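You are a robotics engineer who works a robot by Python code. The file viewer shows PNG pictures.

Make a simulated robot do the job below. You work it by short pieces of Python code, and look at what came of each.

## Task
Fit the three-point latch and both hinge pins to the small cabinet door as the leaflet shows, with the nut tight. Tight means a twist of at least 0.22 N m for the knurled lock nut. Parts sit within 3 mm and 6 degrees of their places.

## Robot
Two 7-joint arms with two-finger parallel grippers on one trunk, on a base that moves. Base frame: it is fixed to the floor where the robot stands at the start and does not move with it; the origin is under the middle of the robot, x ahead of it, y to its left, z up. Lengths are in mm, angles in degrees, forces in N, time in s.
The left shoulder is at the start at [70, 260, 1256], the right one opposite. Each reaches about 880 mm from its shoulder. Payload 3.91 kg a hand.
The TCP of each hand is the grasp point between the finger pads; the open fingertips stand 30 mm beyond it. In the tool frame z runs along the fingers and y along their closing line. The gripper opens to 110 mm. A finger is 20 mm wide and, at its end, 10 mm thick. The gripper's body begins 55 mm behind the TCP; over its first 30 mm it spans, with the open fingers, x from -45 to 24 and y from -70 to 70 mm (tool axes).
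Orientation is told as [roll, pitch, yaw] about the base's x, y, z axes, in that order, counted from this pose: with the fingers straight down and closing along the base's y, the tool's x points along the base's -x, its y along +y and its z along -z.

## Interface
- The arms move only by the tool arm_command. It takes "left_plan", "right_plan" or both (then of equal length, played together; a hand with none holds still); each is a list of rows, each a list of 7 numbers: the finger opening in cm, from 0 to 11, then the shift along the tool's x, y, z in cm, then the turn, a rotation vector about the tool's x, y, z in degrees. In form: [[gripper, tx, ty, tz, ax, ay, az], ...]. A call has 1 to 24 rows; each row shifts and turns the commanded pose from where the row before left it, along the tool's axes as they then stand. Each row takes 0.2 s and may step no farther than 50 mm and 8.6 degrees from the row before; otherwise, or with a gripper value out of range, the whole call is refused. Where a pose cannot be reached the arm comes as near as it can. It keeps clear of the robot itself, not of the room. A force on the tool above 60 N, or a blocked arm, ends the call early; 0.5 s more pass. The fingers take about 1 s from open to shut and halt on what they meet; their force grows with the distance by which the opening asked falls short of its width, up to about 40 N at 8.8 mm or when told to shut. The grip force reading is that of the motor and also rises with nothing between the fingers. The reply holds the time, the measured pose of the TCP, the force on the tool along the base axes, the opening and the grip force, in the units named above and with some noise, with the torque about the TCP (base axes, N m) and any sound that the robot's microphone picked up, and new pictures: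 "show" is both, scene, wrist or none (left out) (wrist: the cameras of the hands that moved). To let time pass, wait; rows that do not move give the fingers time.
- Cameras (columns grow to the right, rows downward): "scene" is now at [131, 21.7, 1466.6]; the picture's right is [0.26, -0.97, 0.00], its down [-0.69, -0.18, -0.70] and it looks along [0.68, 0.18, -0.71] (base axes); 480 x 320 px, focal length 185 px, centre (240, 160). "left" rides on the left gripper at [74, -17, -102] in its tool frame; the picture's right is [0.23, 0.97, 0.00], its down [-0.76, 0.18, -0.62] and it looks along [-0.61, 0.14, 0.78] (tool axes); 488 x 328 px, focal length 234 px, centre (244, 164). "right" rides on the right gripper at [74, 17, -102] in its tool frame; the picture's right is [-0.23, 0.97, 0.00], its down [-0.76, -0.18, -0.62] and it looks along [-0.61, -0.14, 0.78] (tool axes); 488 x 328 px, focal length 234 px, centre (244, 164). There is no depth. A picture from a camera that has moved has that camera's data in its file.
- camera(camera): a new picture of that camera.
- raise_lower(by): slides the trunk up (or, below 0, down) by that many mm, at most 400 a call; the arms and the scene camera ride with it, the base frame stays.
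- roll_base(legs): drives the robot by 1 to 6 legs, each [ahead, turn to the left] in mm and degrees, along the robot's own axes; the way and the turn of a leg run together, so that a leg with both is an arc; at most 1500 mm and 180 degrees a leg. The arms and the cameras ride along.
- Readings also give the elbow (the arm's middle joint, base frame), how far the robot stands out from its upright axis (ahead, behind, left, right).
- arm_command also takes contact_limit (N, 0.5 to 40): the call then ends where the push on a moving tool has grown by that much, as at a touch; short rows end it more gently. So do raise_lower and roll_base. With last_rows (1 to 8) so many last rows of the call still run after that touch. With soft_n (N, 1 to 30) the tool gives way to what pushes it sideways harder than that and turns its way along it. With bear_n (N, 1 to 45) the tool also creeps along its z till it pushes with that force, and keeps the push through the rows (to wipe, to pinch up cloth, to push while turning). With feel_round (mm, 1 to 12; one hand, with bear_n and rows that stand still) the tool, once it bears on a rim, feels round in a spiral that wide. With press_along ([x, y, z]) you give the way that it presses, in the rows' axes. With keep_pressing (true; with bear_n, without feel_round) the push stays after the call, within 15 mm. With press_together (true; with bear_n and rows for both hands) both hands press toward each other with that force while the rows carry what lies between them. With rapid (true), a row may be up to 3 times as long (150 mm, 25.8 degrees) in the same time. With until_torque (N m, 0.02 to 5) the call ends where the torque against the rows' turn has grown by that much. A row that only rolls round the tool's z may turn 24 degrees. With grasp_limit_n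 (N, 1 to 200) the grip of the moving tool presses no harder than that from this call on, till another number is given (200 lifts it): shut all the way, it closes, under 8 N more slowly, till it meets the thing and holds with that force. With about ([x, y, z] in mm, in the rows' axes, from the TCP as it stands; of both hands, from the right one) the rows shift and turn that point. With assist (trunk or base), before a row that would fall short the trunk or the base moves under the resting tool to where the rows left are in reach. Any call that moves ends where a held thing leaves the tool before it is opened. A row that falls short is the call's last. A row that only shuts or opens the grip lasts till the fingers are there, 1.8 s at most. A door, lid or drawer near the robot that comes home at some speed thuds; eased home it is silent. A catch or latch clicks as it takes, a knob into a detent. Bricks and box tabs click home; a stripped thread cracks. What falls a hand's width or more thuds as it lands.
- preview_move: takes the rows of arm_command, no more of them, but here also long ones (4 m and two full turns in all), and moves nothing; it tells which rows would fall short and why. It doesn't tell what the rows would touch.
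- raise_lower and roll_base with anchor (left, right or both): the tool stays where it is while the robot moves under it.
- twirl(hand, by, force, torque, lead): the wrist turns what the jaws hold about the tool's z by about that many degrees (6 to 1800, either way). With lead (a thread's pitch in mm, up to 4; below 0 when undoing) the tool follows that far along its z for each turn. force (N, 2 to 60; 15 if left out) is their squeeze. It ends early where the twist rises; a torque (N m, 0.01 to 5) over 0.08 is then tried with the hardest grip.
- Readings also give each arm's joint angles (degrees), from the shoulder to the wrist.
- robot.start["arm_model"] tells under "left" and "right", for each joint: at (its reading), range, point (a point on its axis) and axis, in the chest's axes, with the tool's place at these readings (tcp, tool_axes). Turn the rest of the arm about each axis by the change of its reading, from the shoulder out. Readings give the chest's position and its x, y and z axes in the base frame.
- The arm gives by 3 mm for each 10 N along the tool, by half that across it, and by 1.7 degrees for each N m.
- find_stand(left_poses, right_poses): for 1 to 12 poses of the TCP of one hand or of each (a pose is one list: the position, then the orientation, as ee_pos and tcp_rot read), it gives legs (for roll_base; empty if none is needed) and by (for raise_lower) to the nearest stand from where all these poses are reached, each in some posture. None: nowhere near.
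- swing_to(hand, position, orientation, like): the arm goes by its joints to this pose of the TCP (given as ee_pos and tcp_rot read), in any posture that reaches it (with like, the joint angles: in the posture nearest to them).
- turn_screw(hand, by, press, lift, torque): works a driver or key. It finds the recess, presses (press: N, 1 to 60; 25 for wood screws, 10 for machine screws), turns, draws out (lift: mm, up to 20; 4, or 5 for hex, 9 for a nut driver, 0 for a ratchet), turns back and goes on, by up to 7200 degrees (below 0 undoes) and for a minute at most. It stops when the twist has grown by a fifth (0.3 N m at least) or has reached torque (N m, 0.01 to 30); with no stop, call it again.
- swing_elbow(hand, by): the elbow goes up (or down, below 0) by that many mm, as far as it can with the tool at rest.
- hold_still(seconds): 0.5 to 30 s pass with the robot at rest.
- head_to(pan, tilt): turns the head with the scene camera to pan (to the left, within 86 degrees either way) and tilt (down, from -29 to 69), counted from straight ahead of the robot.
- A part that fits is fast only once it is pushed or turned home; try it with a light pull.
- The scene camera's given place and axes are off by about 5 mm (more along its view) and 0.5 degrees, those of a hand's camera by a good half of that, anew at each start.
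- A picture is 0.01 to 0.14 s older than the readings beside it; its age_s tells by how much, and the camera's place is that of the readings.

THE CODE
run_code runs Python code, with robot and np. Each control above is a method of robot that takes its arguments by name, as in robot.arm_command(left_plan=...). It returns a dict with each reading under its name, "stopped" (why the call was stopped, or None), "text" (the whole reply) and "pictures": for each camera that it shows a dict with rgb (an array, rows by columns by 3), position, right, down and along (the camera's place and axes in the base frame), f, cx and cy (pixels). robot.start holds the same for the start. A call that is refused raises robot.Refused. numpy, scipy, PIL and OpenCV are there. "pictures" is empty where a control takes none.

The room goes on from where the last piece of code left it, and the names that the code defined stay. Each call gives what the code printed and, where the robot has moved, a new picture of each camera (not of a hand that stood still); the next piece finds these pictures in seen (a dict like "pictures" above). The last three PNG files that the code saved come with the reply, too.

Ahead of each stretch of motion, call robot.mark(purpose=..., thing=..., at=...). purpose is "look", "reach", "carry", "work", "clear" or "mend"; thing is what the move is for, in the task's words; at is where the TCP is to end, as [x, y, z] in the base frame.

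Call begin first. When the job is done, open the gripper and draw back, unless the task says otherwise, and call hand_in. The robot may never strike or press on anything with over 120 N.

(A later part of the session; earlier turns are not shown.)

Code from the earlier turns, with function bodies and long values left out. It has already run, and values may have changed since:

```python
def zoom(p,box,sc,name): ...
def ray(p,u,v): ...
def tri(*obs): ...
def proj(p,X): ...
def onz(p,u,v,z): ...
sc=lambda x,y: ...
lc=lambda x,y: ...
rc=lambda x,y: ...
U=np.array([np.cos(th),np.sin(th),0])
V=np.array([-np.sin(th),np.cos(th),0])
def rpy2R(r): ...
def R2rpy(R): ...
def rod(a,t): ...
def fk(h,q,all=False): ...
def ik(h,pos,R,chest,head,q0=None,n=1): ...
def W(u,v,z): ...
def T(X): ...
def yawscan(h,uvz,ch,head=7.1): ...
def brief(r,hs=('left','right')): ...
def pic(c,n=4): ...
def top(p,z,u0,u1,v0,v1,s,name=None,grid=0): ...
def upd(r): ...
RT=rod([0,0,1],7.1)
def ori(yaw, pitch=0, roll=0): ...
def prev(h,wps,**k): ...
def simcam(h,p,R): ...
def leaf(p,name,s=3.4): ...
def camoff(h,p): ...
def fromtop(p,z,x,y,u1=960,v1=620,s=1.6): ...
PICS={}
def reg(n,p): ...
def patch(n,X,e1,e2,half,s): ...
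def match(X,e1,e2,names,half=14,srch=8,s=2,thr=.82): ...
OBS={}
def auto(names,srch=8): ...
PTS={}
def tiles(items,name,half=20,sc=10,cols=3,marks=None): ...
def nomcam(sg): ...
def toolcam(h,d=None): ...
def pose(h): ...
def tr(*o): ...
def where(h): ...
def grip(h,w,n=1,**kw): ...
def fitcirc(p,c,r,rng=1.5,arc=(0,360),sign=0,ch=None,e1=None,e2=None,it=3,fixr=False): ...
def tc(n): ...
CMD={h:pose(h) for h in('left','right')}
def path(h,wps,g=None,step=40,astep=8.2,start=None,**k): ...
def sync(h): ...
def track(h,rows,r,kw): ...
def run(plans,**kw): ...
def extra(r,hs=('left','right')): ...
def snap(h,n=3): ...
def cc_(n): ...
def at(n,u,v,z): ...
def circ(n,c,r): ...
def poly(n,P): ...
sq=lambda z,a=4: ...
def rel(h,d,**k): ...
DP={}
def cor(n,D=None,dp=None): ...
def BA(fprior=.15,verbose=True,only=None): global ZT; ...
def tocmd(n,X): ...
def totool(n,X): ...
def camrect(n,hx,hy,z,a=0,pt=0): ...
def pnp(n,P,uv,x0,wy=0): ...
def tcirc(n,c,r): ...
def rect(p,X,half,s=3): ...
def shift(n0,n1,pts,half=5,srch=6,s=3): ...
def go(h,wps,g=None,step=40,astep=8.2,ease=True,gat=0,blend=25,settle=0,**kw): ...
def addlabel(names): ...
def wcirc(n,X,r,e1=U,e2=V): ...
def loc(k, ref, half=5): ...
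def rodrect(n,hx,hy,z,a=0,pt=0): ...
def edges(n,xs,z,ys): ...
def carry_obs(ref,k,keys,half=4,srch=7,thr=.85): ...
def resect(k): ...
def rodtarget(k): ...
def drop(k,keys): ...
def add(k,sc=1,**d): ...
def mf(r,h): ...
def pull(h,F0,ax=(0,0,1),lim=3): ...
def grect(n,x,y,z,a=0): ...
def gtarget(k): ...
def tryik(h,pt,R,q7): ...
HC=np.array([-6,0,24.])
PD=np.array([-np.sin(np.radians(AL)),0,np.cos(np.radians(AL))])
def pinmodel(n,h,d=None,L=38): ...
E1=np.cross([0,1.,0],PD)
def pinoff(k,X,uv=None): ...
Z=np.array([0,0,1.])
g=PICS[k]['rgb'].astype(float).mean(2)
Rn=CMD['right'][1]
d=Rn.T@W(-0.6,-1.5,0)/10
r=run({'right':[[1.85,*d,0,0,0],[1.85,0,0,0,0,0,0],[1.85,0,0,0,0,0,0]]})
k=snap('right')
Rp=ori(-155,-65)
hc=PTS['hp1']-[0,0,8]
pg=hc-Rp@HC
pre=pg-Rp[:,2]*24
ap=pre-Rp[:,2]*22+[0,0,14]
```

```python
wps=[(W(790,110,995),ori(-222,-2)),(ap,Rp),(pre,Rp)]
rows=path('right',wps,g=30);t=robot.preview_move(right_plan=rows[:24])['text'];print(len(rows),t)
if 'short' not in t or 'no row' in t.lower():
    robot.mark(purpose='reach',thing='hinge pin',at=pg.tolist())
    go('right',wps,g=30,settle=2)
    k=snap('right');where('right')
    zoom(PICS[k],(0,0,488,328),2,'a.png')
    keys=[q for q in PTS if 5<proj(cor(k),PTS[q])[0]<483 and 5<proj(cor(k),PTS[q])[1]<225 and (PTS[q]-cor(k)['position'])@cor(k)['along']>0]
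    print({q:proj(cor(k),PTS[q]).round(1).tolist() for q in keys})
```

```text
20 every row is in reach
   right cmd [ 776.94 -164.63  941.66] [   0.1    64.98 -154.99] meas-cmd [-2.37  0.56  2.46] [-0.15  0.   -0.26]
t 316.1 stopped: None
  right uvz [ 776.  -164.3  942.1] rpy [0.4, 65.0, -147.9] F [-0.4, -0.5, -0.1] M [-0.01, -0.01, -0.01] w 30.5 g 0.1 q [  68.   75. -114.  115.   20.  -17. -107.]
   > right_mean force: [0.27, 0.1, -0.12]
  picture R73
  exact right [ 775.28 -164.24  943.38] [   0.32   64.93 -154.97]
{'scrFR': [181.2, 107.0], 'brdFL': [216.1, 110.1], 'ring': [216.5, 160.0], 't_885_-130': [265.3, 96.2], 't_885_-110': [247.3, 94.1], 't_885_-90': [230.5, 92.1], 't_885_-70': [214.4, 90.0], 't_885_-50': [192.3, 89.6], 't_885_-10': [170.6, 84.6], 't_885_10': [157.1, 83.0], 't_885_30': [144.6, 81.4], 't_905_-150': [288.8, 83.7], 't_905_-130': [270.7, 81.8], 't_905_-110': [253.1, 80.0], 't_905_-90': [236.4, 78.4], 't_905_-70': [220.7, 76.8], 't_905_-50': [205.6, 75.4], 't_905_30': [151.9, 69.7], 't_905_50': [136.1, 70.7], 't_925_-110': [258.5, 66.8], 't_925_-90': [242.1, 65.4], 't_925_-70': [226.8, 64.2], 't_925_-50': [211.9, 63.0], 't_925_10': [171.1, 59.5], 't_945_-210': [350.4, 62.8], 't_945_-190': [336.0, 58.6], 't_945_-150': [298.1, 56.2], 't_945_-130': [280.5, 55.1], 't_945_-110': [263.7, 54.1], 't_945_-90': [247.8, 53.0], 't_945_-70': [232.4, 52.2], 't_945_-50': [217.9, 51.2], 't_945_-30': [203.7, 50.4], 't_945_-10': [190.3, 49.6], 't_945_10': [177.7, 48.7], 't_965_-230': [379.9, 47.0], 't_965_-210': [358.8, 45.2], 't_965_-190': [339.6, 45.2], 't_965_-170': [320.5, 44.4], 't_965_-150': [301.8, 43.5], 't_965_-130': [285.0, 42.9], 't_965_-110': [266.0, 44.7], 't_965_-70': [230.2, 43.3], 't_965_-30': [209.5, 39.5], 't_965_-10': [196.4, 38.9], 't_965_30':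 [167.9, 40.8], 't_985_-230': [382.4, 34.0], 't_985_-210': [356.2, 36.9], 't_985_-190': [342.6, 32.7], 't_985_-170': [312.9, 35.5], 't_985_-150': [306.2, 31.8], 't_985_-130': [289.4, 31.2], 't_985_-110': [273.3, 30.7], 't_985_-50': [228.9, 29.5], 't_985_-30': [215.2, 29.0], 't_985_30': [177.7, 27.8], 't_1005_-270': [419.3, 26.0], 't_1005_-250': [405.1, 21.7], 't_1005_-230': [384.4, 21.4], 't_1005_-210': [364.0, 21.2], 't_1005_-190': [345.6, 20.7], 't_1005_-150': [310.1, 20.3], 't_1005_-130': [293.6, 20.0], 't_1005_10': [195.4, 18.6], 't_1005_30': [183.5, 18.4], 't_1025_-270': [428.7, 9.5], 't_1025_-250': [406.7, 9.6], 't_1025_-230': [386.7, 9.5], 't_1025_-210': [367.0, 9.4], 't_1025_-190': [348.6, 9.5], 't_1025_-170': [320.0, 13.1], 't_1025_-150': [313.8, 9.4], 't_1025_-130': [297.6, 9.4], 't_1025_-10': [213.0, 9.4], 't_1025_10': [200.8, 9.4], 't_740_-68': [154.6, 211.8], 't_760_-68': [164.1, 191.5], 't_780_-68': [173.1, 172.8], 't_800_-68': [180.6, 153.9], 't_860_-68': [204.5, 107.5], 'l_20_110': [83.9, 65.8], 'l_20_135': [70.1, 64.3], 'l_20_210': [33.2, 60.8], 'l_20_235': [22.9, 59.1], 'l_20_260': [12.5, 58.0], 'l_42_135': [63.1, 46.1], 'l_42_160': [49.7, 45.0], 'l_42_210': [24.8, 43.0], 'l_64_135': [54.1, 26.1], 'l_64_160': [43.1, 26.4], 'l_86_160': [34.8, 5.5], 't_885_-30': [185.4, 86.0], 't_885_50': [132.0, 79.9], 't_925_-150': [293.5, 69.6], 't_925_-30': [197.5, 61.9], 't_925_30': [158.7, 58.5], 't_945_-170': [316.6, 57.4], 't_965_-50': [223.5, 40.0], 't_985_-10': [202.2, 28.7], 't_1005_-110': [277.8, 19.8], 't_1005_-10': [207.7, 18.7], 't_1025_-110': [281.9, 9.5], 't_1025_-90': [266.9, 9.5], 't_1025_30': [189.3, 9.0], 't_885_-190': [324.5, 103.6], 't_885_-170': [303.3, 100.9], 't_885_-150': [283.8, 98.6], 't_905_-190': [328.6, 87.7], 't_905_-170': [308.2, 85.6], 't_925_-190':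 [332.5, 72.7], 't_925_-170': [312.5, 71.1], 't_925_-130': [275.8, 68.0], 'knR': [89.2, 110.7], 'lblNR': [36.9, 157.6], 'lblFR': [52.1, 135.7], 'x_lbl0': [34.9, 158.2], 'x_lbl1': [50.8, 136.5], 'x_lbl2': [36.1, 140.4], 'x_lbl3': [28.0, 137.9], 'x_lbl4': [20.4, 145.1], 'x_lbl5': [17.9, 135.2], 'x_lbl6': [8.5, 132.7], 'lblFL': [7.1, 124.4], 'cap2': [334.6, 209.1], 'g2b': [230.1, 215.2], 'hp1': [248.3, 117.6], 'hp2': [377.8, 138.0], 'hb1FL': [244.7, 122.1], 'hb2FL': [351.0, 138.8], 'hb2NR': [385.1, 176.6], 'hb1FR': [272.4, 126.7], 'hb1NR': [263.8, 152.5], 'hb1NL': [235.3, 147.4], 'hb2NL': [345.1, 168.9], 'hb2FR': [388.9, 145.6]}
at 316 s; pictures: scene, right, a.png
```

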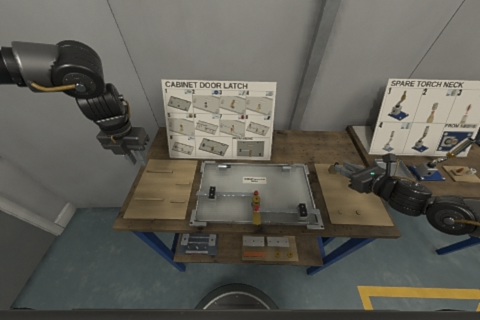

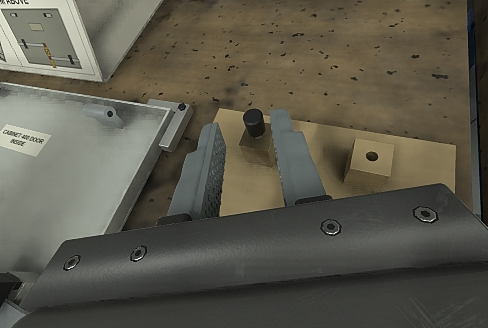

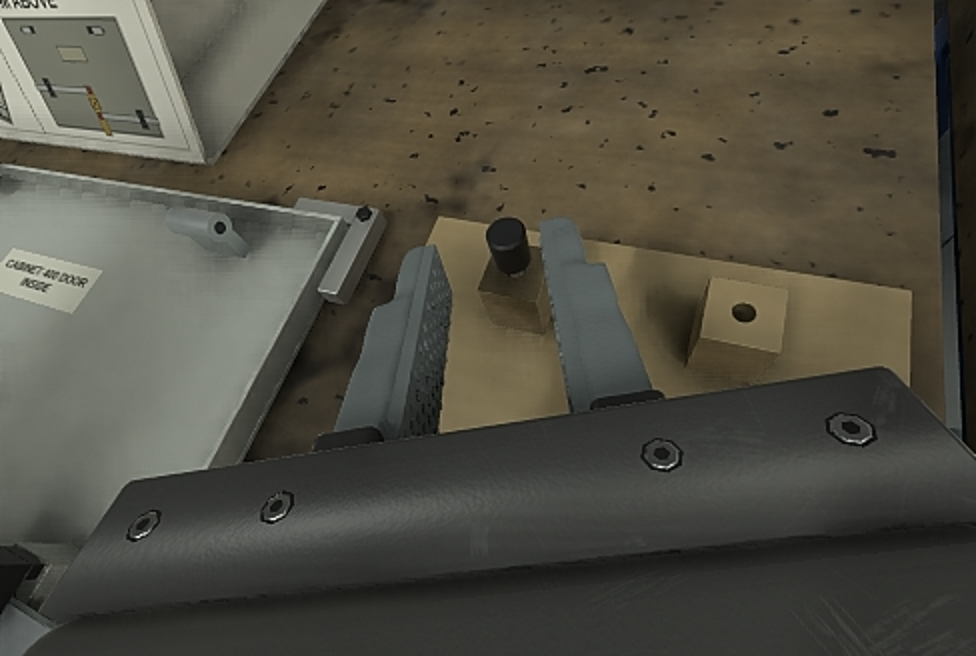

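```python
tiles([('R73',255,125),('R73',255,153),('R73',181,107),('R73',368,158),('R73',100,112),('R73',45,146)],'a.png',half=26,sc=8,cols=3)
print(OBS['hp1'],OBS['hp2']); print({q:[o for o in OBS[q] if o[0]=='R58'] for q in OBS if any(o[0]=='R58' for o in OBS[q])})
print(totool('R58',PTS['hp2']),totool('R59',PTS['hp2']),DP['R58'],DP.get('R59'))
```

```text
[('R40', 99.2, 118.5), ('R53', 52.2, 221.4), ('R5', 271.4, 129.9), ('R58', 152.33333333333334, 100.33333333333333)] [('R40', 256.4, 82.5), ('R5', 283.3, 191.0), ('R46', 459.5, 76.7), ('R58', 246.4, 115.9), ('R59', 245.9, 137.7)]
{'scrFR': [('R58', 122.33333333333333, 97.0)], 'hp1': [('R58', 152.33333333333334, 100.33333333333333)], 'hp2': [('R58', 246.4, 115.9)], 'hb2NR': [('R58', 263.0, 150.6)], 'hb1FR': [('R58', 183.66666666666666, 110.33333333333333)], 'hb1NR': [('R58', 172.33333333333334, 132.66666666666666)], 'hb1NL': [('R58', 151.0, 129.0)], 'hb2NL': [('R58', 233.6, 145.5)]}
[ 2.48  0.73 45.5 ] [ 1.66 -0.3  19.61] [ 0.29  1.18  0.2  -0.06  0.02  0.01] [-0.18  0.24 -0.31 -0.01  0.   -0.01]
at 316 s; pictures: a.png
```

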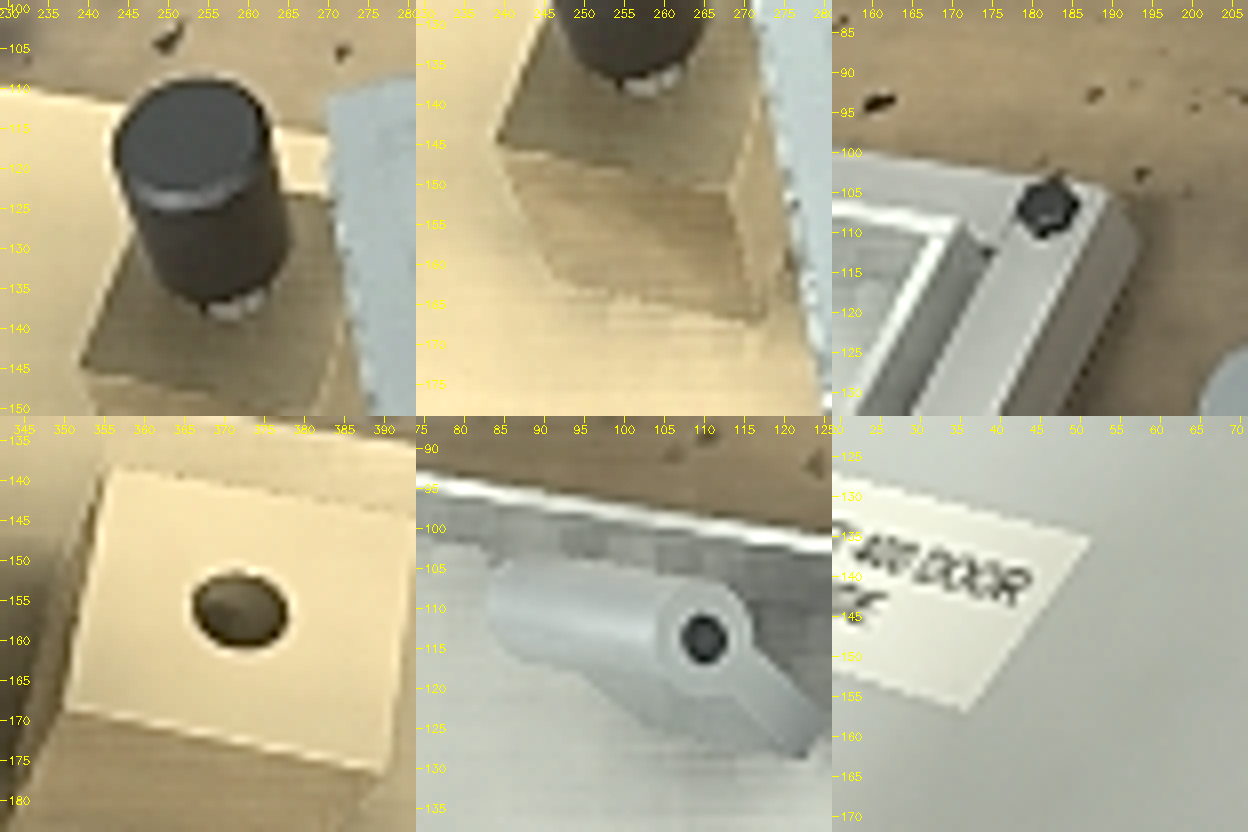

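```python
k='R73'
add(k,hp1=(253.2,115.9),hb1NL=(239.0,144.9),hb1NR=(267.9,150.2),scrFR=(181.8,106.8),hb2FL=(355.3,138.5),hb2NL=(350.2,168.7),hb2NR=(390.5,176.5),lblFR=(51.3,135.3),lblNR=(35.8,157.1),knRo=(110.0,113.8))
resect(k)
print({q:(np.array([o[1:] for o in OBS[q] if o[0]==k][0])-proj(cor(k),PTS[q])).round(1).tolist() for q in OBS if q in PTS and any(o[0]==k for o in OBS[q])})
X=onz(cor(k),253.2,115.9,PTS['hp1'][2]);print(T(X),T(PTS['hp1']),totool(k,X),totool(k,X-[0,0,8]))
its=[]
for n in ('R58','R61','R73'):
    q=proj(cor(n),PTS['hp1']-[0,0,25]);its.append((n,q[0]-10,q[1]-5,[proj(cor(n),PTS[a]) for a in ('hp1','hb1NL','hb1NR','brdFL','hb1FR')]))
tiles(its,'a.png',half=36,sc=6,cols=3)
```

```text
resect R73 [-3.28  0.59  2.08  0.05  0.28 -0.04] {'scrFR': 1.13, 'lblNR': 0.26, 'lblFR': 0.4, 'hp1': 1.25, 'hb2FL': 0.73, 'hb2NR': 0.48, 'hb1NR': 1.66, 'hb1NL': 1.81, 'hb2NL': 0.38}
{'scrFR': [-0.8, 0.8], 'lblNR': [-0.3, 0.0], 'lblFR': [-0.2, 0.3], 'hp1': [1.2, -0.5], 'hb2FL': [-0.4, 0.6], 'hb2NR': [-0.3, 0.4], 'hb1NR': [0.5, -1.6], 'hb1NL': [0.6, -1.7], 'hb2NL': [0.1, 0.4]}
[ 815.29 -148.15  923.2 ] [ 814.78 -147.48  923.2 ] [ 0.96  4.91 46.26] [-6.28  4.86 49.64]
at 316 s; pictures: a.png
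```

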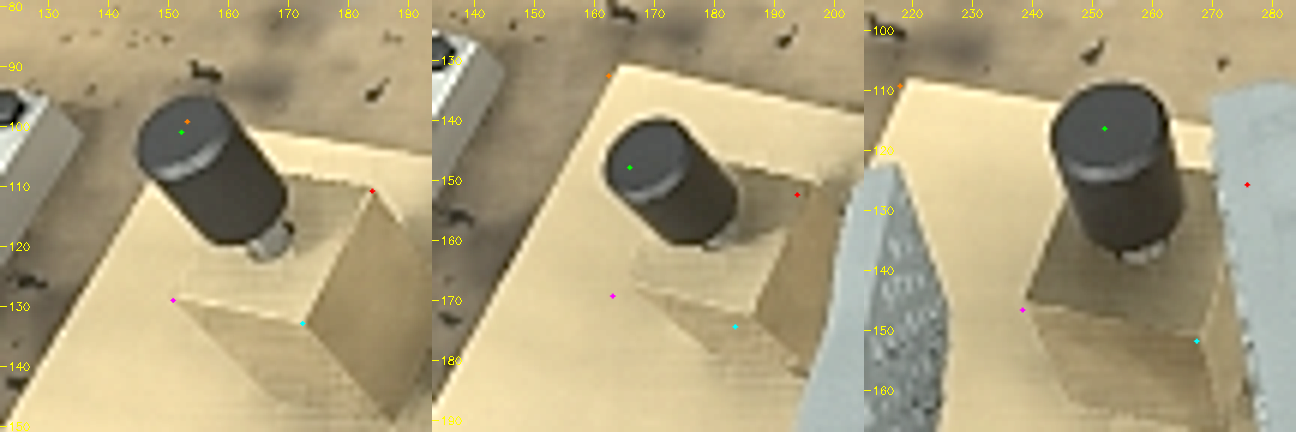

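```python
d=totool(k,X-[0,0,8])-HC;p0,Rc=CMD['right']
pg=p0+Rc@(d-[0,0,.3])
robot.mark(purpose='reach',thing='hinge pin',at=pg.tolist())
go('right',[(pg-Rc[:,2]*12,None),(pg,None)],g=24,step=9,settle=2,blend=5)
k=snap('right');where('right')
tiles([(n,250,147,[np.array([245.9,137.7])]) for n in ('R59',k)],'a.png',half=32,sc=10,cols=2)
```

```text
right cmd [ 799.82 -159.67  930.6 ] [   0.19   64.97 -154.9 ] meas-cmd [ 0.38 -0.85 -0.29] [-0.13 -0.04  0.01]
t 317.3 stopped: None
  right uvz [ 801.  -161.2  928.4] rpy [0.3, 64.9, -147.8] F [0.3, 0.3, 0.5] M [-0.02, 0.01, -0.01] w 24.4 g 0.0 q [  71.   71. -117.  110.   21.  -16. -105.]
   > right_mean force: [-0.2, 0.11, -0.06]
  picture R74
  exact right [ 800.09 -160.27  930.4 ] [   0.41   64.96 -154.7 ]
at 317 s; pictures: scene, right, a.png
```

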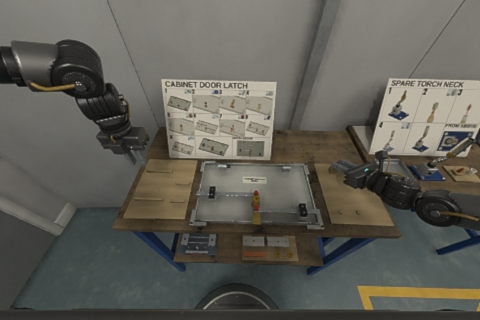

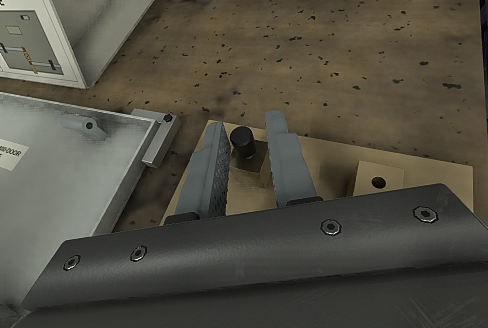

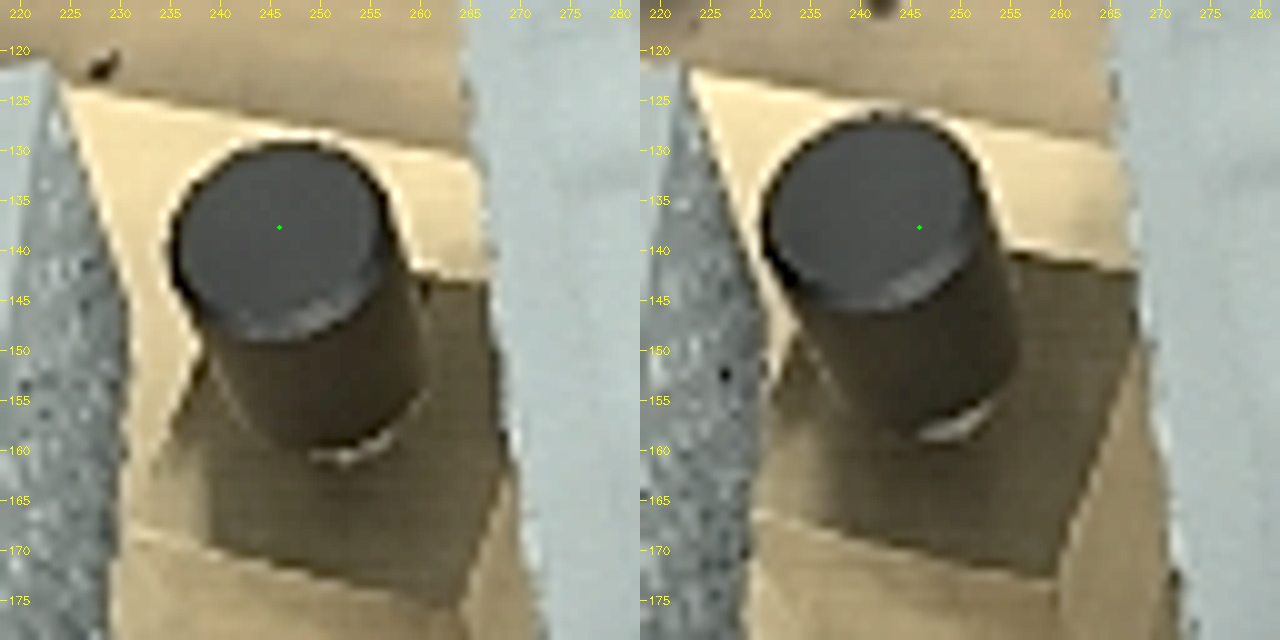

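```python
add(k,hp1=(241.2,135.0),hb1NR=(259.5,172.9));PTS['hp1']=X
carry_obs('R73',k,['scrFR','hb2FL','knRo','lblFR']);resect(k)
X=onz(cor(k),241.2,135.0,PTS['hp1'][2]);q=totool(k,X-[0,0,8]);print(T(X),q)
d=q-np.array([-5.7,0,23.3]);print(d,T(CMD['right'][1]@d))
go('right',[(CMD['right'][0]+CMD['right'][1]@d*.9,None)],g=20,settle=2)
k=snap('right');where('right')
tiles([(n,250,147,[np.array([245.9,137.7])]) for n in ('R59',k)],'a.png',half=32,sc=10,cols=2)
```

```text
Traceback (most recent call last):
  File "code132", line 2, in <module>
    carry_obs('R73',k,['scrFR','hb2FL','knRo','lblFR']);resect(k)
    ~~~~~~~~~^^^^^^^^^^^^^^^^^^^^^^^^^^^^^^^^^^^^^^^^^^
  File "code62", line 5, in carry_obs
    X=PTS[key];o=[o for o in OBS[key] if o[0]==ref]
      ~~~^^^^^
KeyError: 'knRo'
at 317 s; pictures: none, as the robot has not moved
```

```python
carry_obs('R73',k,['scrFR','hb2FL','lblFR']);resect(k)
X=onz(cor(k),241.2,135.0,PTS['hp1'][2]);q=totool(k,X-[0,0,8]);print(T(X),q)
d=q-np.array([-5.7,0,23.3]);print(d,T(CMD['right'][1]@d))
assert np.linalg.norm(d)<4.5
go('right',[(CMD['right'][0]+CMD['right'][1]@d*.9,None)],g=20,settle=2)
k=snap('right');where('right')
tiles([(n,250,147,[np.array([245.9,137.7])]) for n in ('R59',k)],'a.png',half=32,sc=10,cols=2)
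```

```text
resect R74 [-2.01  2.11  1.51  0.09  0.22  0.17] {'scrFR': 0.93, 'lblFR': 0.45, 'hp1': 0.44, 'hb2FL': 0.56, 'hb1NR': 2.04}
[ 815.55 -148.21  923.2 ] [-3.65 -2.53 23.75]
[ 2.05 -2.53  0.45] [0.09 2.84 1.66]
   right cmd [ 799.37 -157.29  932.07] [   0.25   64.95 -154.91] meas-cmd [-1.78 -0.6  -0.08] [-0.11  0.05 -0.2 ]
t 318.1 stopped: None
  right uvz [ 798.2 -157.6  928.8] rpy [0.3, 64.9, -147.8] F [0.3, 0.2, -0.1] M [0.01, -0.01, -0.03] w 20.8 g 0.0 q [  71.   71. -117.  110.   21.  -17. -105.]
   > right_mean force: [-0.65, -0.14, 0.55]
  picture R75
  exact right [ 798.12 -157.72  932.02] [   0.38   64.88 -154.93]
at 318 s; pictures: scene, right, a.png
```

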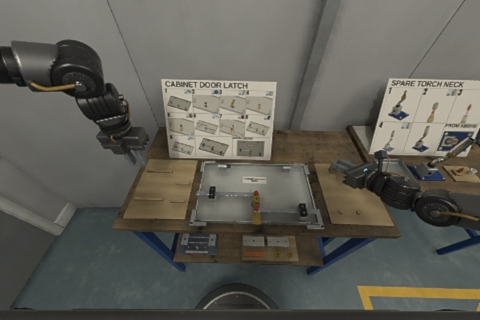

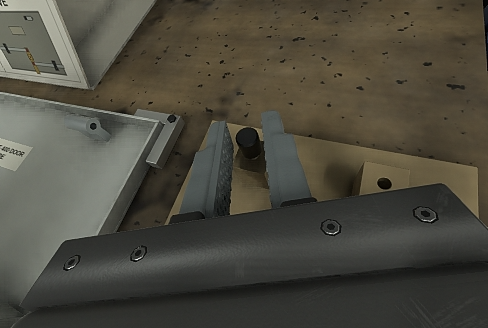

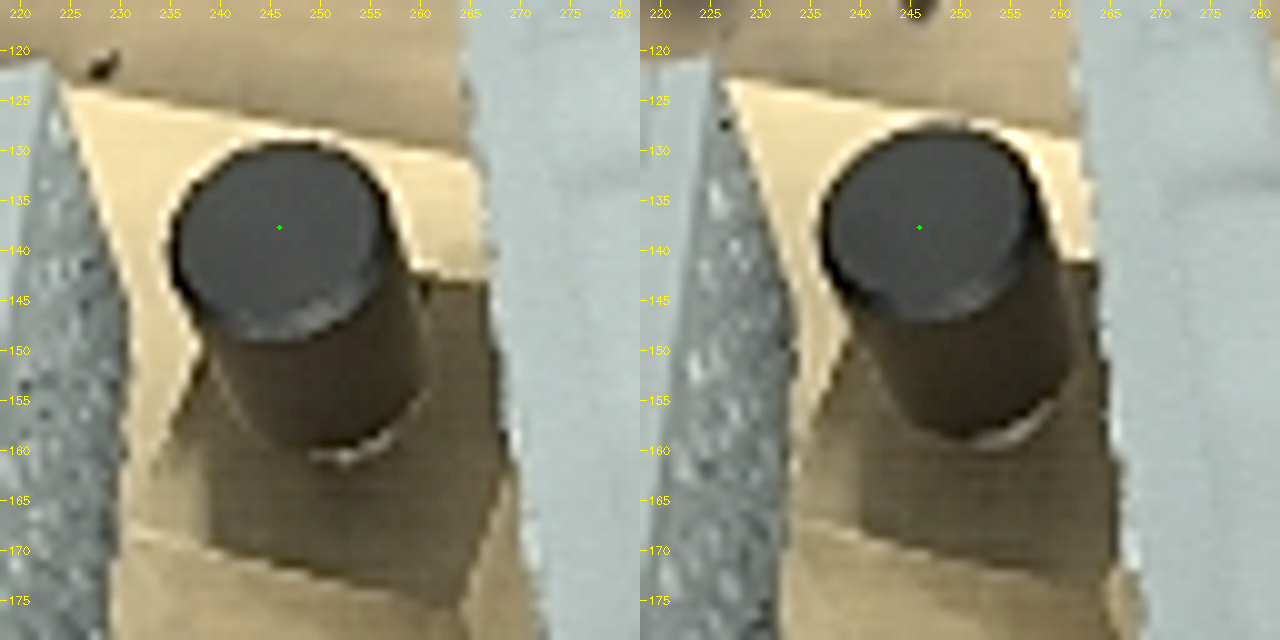

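```python
add(k,hp1=(247.0,136.0));carry_obs('R74',k,['scrFR','hb2FL','lblFR']);resect(k)
X=onz(cor(k),247.0,136.0,PTS['hp1'][2]);print(totool(k,X-[0,0,8]))
r=grip('right',0); k1=snap('right')
if 11<r['right_grip_width']<14:
    robot.mark(purpose='carry',thing='hinge pin',at=(CMD['right'][0]+[0,0,42]).tolist())
    rel('right',(0,0,42),step=7)
k=snap('right')
tiles([(n,252,155) for n in ('R60',k1,'R61',k)],'a.png',half=35,sc=9,cols=2)
```

```text
resect R75 [-1.64  0.74  2.52  0.04  0.09 -0.02] {'scrFR': 0.67, 'lblFR': 0.1, 'hp1': 0.86, 'hb2FL': 0.32}
[-5.06  0.65 23.7 ]
   right cmd [ 799.37 -157.29  932.07] [   0.25   64.95 -154.91] meas-cmd [-1.15 -0.54 -0.05] [-0.08  0.03 -0.14]
t 318.6 stopped: None
  right uvz [ 798.3 -157.7  928.8] rpy [0.3, 64.9, -147.8] F [-0.4, 0.0, 0.4] M [-0.03, -0.02, 0.03] w 12.3 g 40.3 q [  71.   71. -117.  110.   20.  -17. -105.]
   > right_mean force: [-0.51, 0.03, 0.12]
  picture R76
   right cmd [ 798.97 -157.26  973.63] [   0.24   64.95 -154.94] meas-cmd [-1.31  0.12 -1.47] [ 0.01  0.   -0.06]
t 320.4 stopped: None
  right uvz [ 799.9 -158.5  971.5] rpy [0.3, 64.8, -147.9] F [-0.9, 0.6, -0.5] M [0.01, 0.01, -0.02] w 12.3 g 39.7 q [  76.   74. -114.  115.   13.  -19. -103.]
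  picture R77
at 320 s; pictures: scene, right, a.png
```

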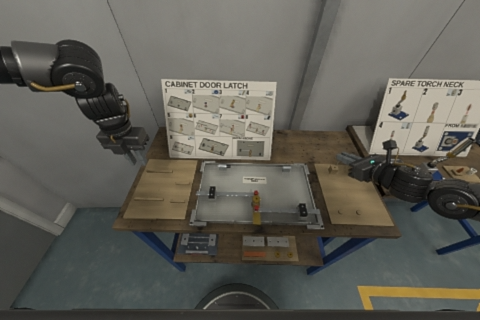

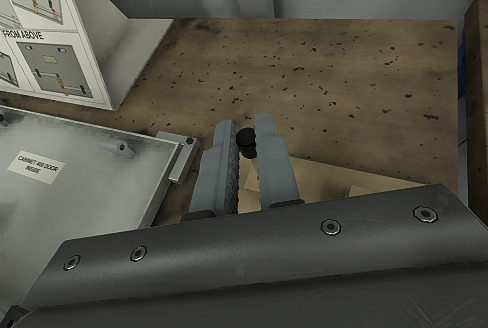

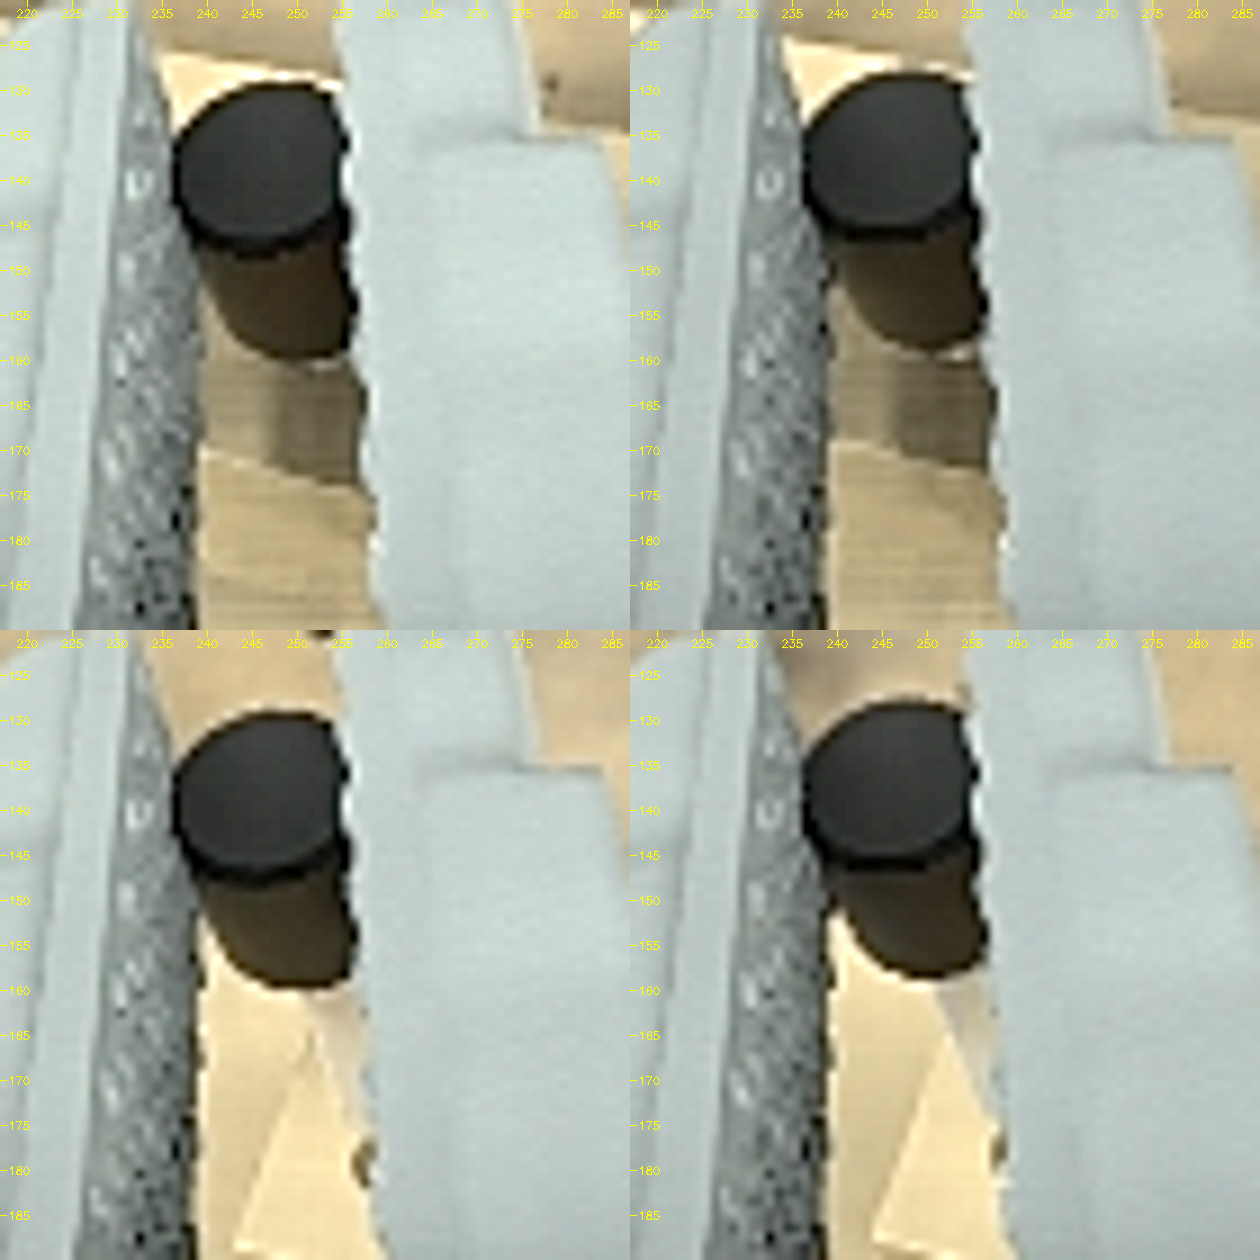

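```python
HC2=np.array([-5.1,0,23.7]);TIP=HC2+46*PD
RR=ori(-89.85,25);print(T(RR@PD),T(RR[:,1]))
pf=PTS['knR']+W(6,13,7)-RR@TIP
print(T(pf),proj(tc(k),(PTS['knR']-pf)@RR))
wps=[(W(805,-60,990),ori(-130,-30)),(W(818,112,965),ori(-93,20)),(pf,RR)]
rows=path('right',wps,step=30);t=robot.preview_move(right_plan=rows[:24])['text'];print(len(rows),t)
if t.startswith('every row'):
    robot.mark(purpose='carry',thing='hinge pin',at=(PTS['knR']+W(0,4,0)-RR@TIP).tolist())
    go('right',wps,step=30,settle=2)
    k=snap('right');where('right')
    print({q:proj(cor(k),PTS[q]).round(1).tolist() for q in PTS if not q.startswith(('t_','l_')) and 5<proj(cor(k),PTS[q])[0]<483 and 5<proj(cor(k),PTS[q])[1]<225 and (PTS[q]-cor(k)['position'])@cor(k)['along']>0})
    zoom(PICS[k],(0,0,488,328),2,'a.png')
    tiles([(k,250,165),(k,250,165,[proj(cor(k),PTS['knR'])]+pinmodel(k,HC2))],'b.png',half=40,sc=8,cols=2)
```

```text
[ 0. -1. -0.] [1. 0. 0.]
[821.64 118.99 913.41] [253.99 172.35]
16 every row is in reach
   right cmd [821.45 119.23 913.09] [ -0.1  -24.97 -89.79] meas-cmd [-0.66  0.79 -1.07] [0.09 0.31 0.04]
t 324.0 stopped: None
  right uvz [822.3 119.6 911.1] rpy [-0.3, -24.9, -82.5] F [0.5, -0.1, -0.5] M [0.01, -0.03, -0.02] w 12.3 g 39.6 q [  95.  -16. -138.   56.  -76.   24. -110.]
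   > right_mean force: [0.02, -0.62, -0.6]
  picture R78
  exact right [820.99 119.78 912.34] [ -0.34 -24.91 -89.66]
{'scrNR': [108.5, 219.9], 'scrFR': [292.0, 191.1], 'brdFL': [296.8, 195.0], 'brdNL': [132.5, 220.5], 'ring': [260.0, 209.6], 'knR': [255.2, 173.8], 'lblNR': [150.8, 122.0], 'lblFR': [191.2, 113.2], 'pcFR': [28.2, 143.6], 'x_lbl0': [147.6, 121.3], 'x_lbl1': [188.6, 112.4], 'x_lbl2': [161.6, 96.7], 'x_lbl3': [146.7, 75.6], 'x_lbl4': [124.6, 76.2], 'x_lbl5': [122.5, 44.1], 'stRF': [112.0, 223.7], 'qcFR': [29.9, 136.6], 'bRFL': [114.5, 208.2], 'bRNL': [80.9, 214.8], 'bRFR': [128.9, 213.1]}
at 324 s; pictures: scene, right, a.png, b.png
```

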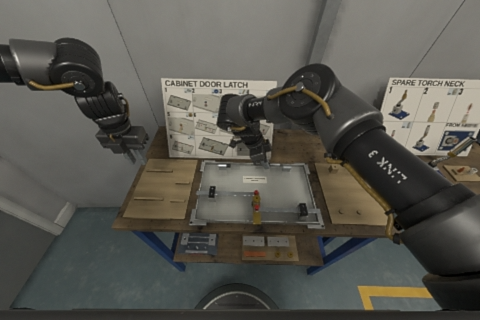

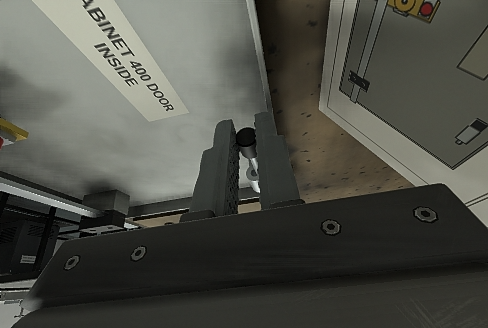

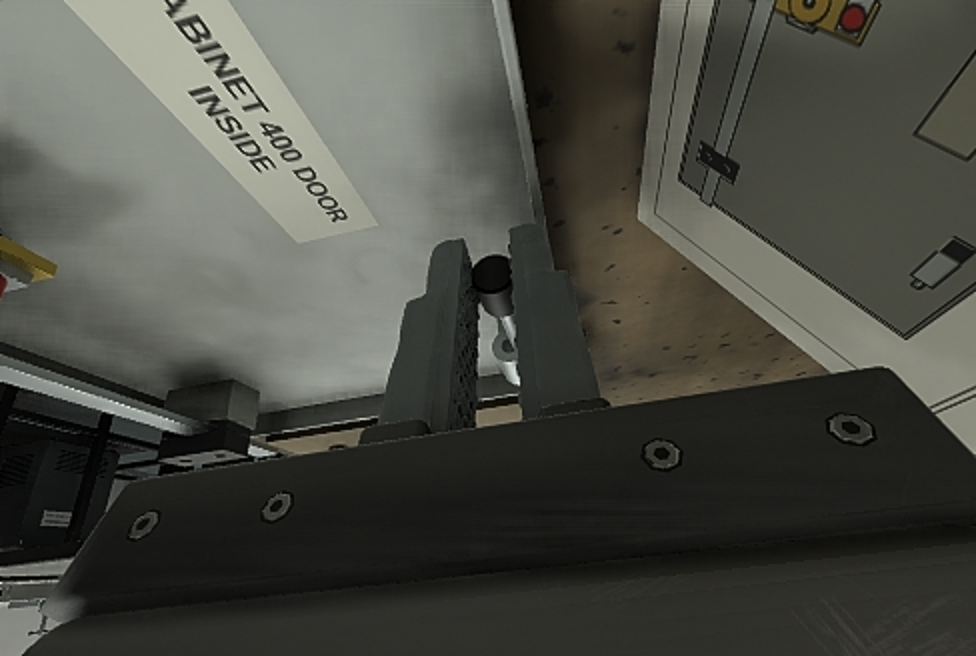

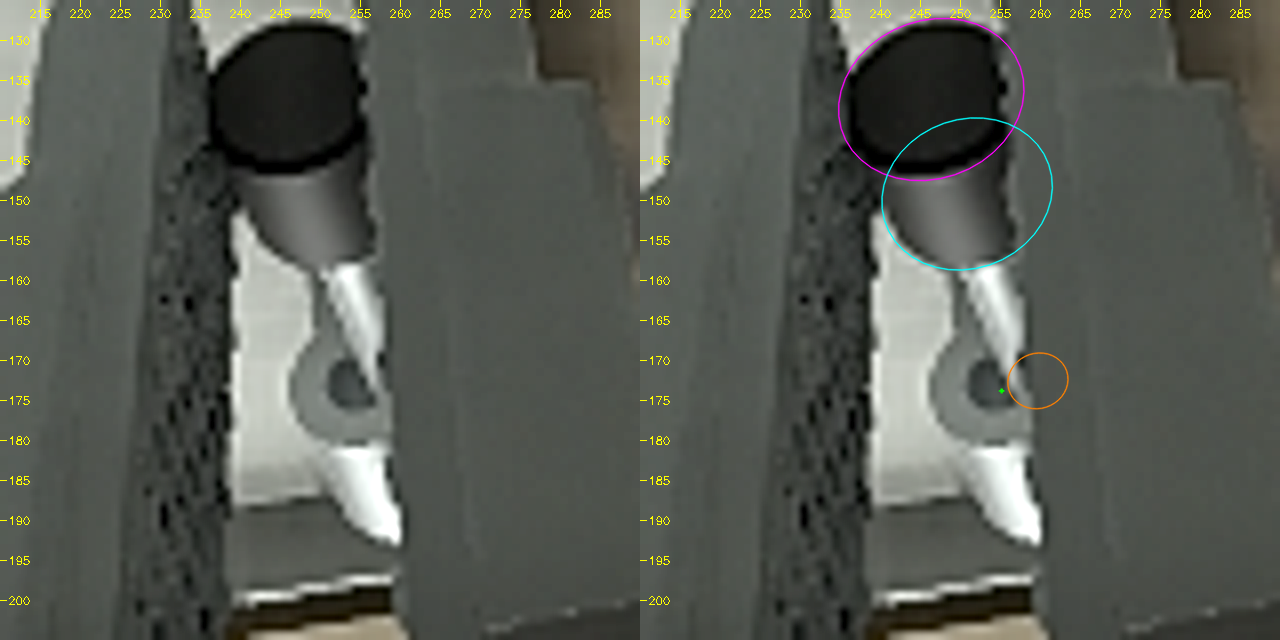

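```python
tiles([(k,149,120),(k,189,112),(k,254,172),('R62',253,178),(k,28,138),(k,120,195)],'a.png',half=14,sc=15,cols=3)
for n in ('R62','R63','R64','R65'):
    q=totool(n,PTS['knL'])-(np.array([-5.8,0,23.3])+46*PD);print(n,q@PD,q[1],q@E1,DP.get(n))
print({q:T(PTS[q]) for q in PTS if 'lbl' in q})
```

```text
R62 13.916922031071117 -7.868933394176694 2.140316726554705 [-1.16 -1.66  0.07  0.07 -0.03 -0.03]
R63 4.956200542386907 1.2743897519625547 0.5443627618235933 [-0.25  0.09 -0.36 -0.   -0.03  0.01]
R64 -9.994533139806176 -0.7422919059864015 -0.3790667111062288 [ 0.1  -0.25 -0.82  0.   -0.    0.  ]
R65 -38.21922136087836 0.03845782190104069 -1.0681440299676022 [-0.24 -0.21 -0.08  0.   -0.   -0.  ]
{'lblNR': array([754.85, 109.52, 863.65]), 'lblFR': array([785.03, 109.93, 863.99]), 'x_lbl0': array([753.49, 111.2 , 863.94]), 'x_lbl1': array([783.69, 111.18, 863.93]), 'x_lbl2': array([774.25, 129.59, 863.84]), 'x_lbl3': array([774.62, 146.19, 863.58]), 'x_lbl4': array([763.37, 149.25, 863.73]), 'x_lbl5': array([774.46, 166.02, 863.72]), 'x_lbl6': array([774.33, 185.79, 863.7 ]), 'lblNL': array([754.55, 199.55, 863.81]), 'lblFL': array([784.58, 199.72, 864.04])}
at 324 s; pictures: a.png
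```

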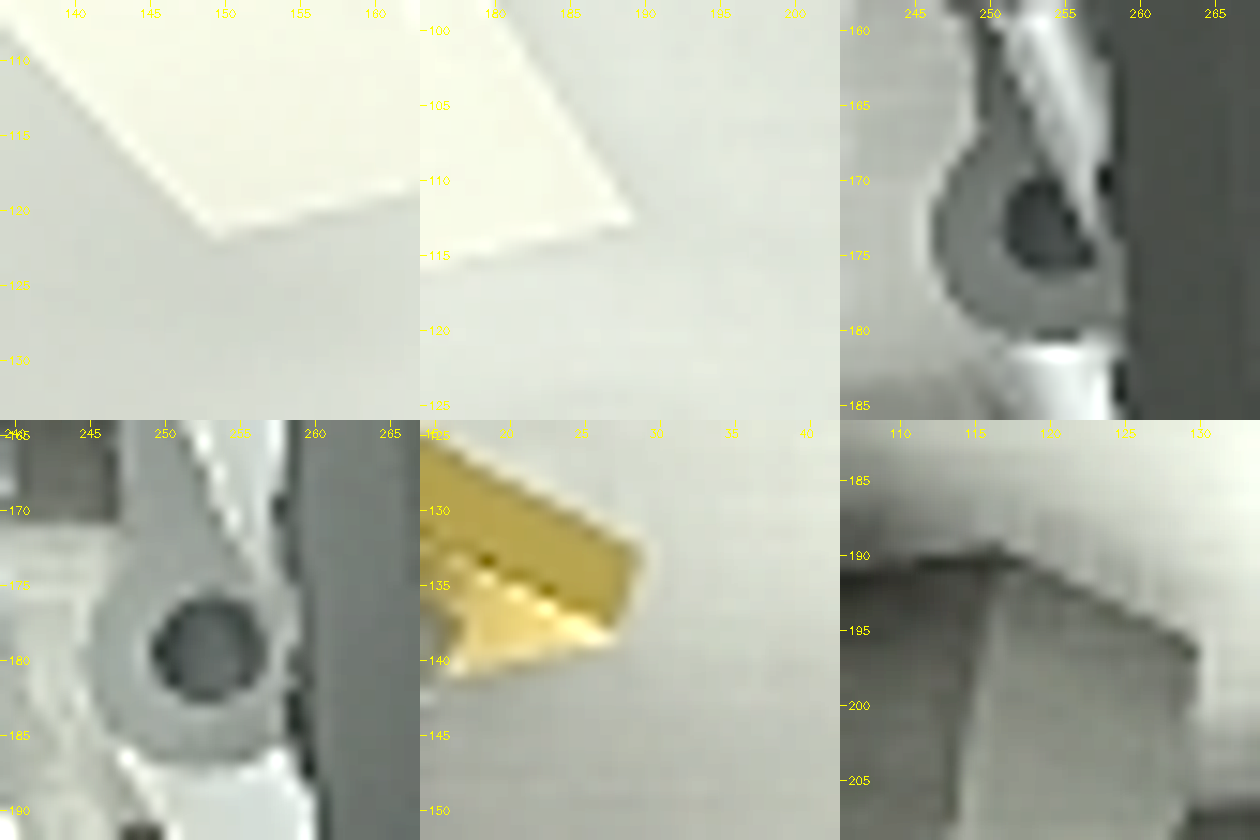

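```python
k='R78'
add(k,knR=(254.35,173.15),lblNR=(149.3,122.1),lblFR=(189.6,112.8));resect(k)
d=pinoff(k,PTS['knR'],(254.35,173.15))
# tie the bore and some label text to this picture
o,dr=ray(cor(k),254.35,173.15);PTS['knR2']=o+dr*((PTS['knR']-o)@V)/(dr@V);print(T(PTS['knR2']))
fk=[]
for i,uv in enumerate([(149.3,122.1),(189.6,112.8),(166,105),(150,85),(135,66),(131,82),(115,66),(100,48),(120,48),(102,22)]):
    q='y_%d'%i;PTS[q]=onz(cor(k),*uv,863.8);OBS[q]=[(k,*uv)];fk.append(q)
p0,Rc=CMD['right']
lat=d-PD*(d@PD);adv=d@PD-4.5
assert 5<adv<13
tgt=p0+Rc@(lat-np.array([0,lat[1],0])*.1+PD*adv)
go('right',[(p0+Rc@(np.array([0,lat[1],0])*.6+PD*adv*.3+E1*(d@E1)*.3),None),(tgt,None)],step=6,settle=2,blend=3)
k=snap('right');where('right')
carry_obs('R78',k,fk,half=5,srch=6,thr=.8);resect(k);d=pinoff(k,PTS['knR2'])
tiles([(k,252,170),(k,252,170,[wcirc(k,PTS['knR2'],7,U,Z),wcirc(k,PTS['knR2'],3.25,U,Z),pinmodel(k,HC2)[2]])],'b.png',half=25,sc=12,cols=2)
```

```text
resect R78 [ 0.92  0.15  0.16 -0.03 -0.    0.08] {'knR': 0.42, 'lblNR': 0.37, 'lblFR': 0.19}
  bore-tip: along 13.38  y -5.86  down 6.38 world [ -5.83 -13.4   -6.38]
[816.04  45.35 886.8 ]
   right cmd [816.57 110.01 906.86] [ -0.17 -24.95 -89.71] meas-cmd [ 1.27 -1.09  0.5 ] [0.07 0.21 0.18]
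t 325.3 stopped: None
  right uvz [817.9 107.7 904.6] rpy [-0.3, -24.9, -82.5] F [-0.9, 0.3, 0.1] M [0.0, 0.01, 0.0] w 12.3 g 39.7 q [  95.  -14. -136.   60.  -75.   21. -108.]
   > right_mean force: [-0.3, 0.1, -0.47]
  picture R79
  exact right [817.46 109.24 907.21] [ -0.33 -24.9  -89.52]
  resect R79 [-0.63  0.29  0.83 -0.03 -0.03  0.02] {'y_0': 0.12, 'y_1': 0.13, 'y_2': 0.13, 'y_3': 0.1, 'y_4': 0.02, 'y_5': 0.06, 'y_6': 0.06, 'y_7': 0.09, 'y_8': 0.04}
  bore-tip: along 2.55  y -0.79  down 0.89 world [-0.78 -2.55 -0.89]
at 325 s; pictures: scene, right, b.png
```

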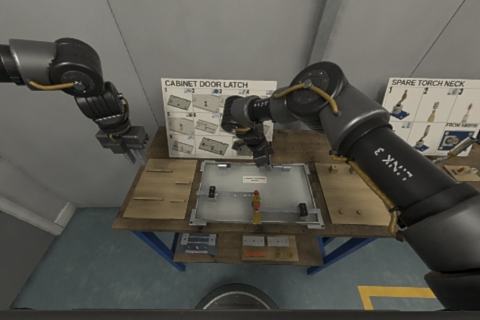

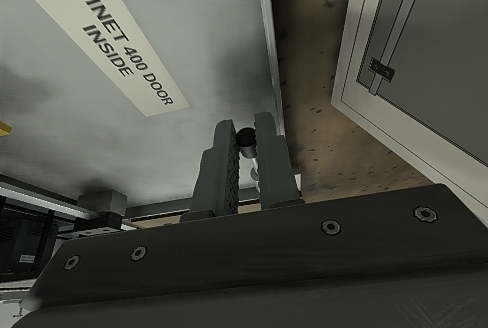

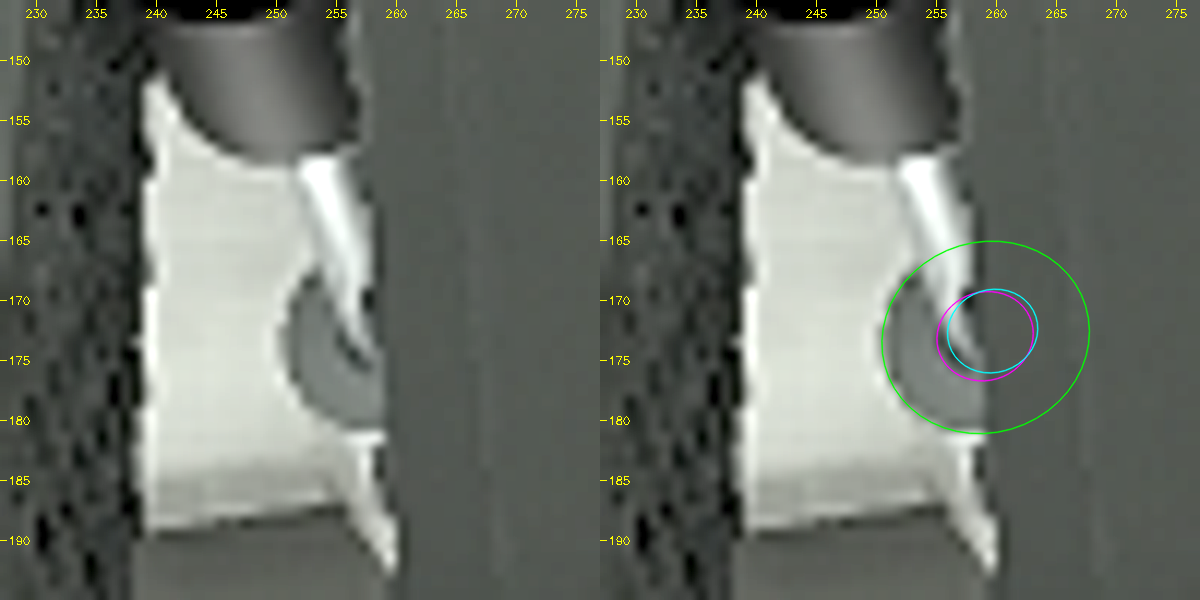

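```python
robot.mark(purpose='work',thing='hinge pin',at=(CMD['right'][0]+W(-.6,-40.5,-1)).tolist())
dd=(np.array([0,-.6,0])+E1*1.0+PD*.5)/10
run({'right':[[0,*dd,0,0,0]]})
r=run({'right':[[0]*7]*6},bear_n=5,press_along=PD.tolist())
k=snap('right');where('right')
carry_obs('R78',k,fk,half=5,srch=6,thr=.8);resect(k);d=pinoff(k,PTS['knR2'])
tiles([(k,252,165),(k,252,165,[wcirc(k,PTS['knR2'],7,U,Z),wcirc(k,PTS['knR2'],3.25,U,Z),pinmodel(k,HC2)[2]])],'b.png',half=25,sc=12,cols=2)
```

```text
right cmd [815.61 109.19 905.97] [ -0.19 -24.97 -89.69] meas-cmd [-1.2  -1.05  0.37] [-0.07  0.06  0.03]
t 325.8 stopped: None
  right uvz [815.4 108.9 904.6] rpy [-0.3, -24.9, -82.5] F [0.5, 0.0, 0.7] M [-0.01, 0.01, 0.02] w 12.3 g 40.3 q [  95.  -14. -136.   60.  -75.   21. -108.]
   right cmd [814.1   99.34 905.97] [ -0.24 -25.05 -89.57] meas-cmd [-1.5  -9.85 -0.  ] [-0.07  0.04  0.11]
t 327.5 stopped: None
  right uvz [816.4 100.3 904. ] rpy [-0.2, -24.9, -82.4] F [0.8, -1.3, 0.3] M [-0.08, -0.03, 0.08] w 12.3 g 40.4 q [  96.  -12. -136.   62.  -75.   20. -108.]
   > right_mean force: [0.28, 0.5, 0.42]
  picture R80
  exact right [814.1   99.34 905.97] [ -0.24 -25.05 -89.57]
  resect R80 [ 1.31 -0.64 -0.77 -0.    0.    0.01] {'y_0': 0.15, 'y_1': 0.08, 'y_2': 0.04, 'y_3': 0.02, 'y_4': 0.06, 'y_5': 0.03, 'y_6': 0.02, 'y_7': 0.01, 'y_8': 0.06}
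  bore-tip: along -5.99  y 0.19  down -0.21 world [0.15 5.99 0.2 ]
at 328 s; pictures: scene, right, b.png
```

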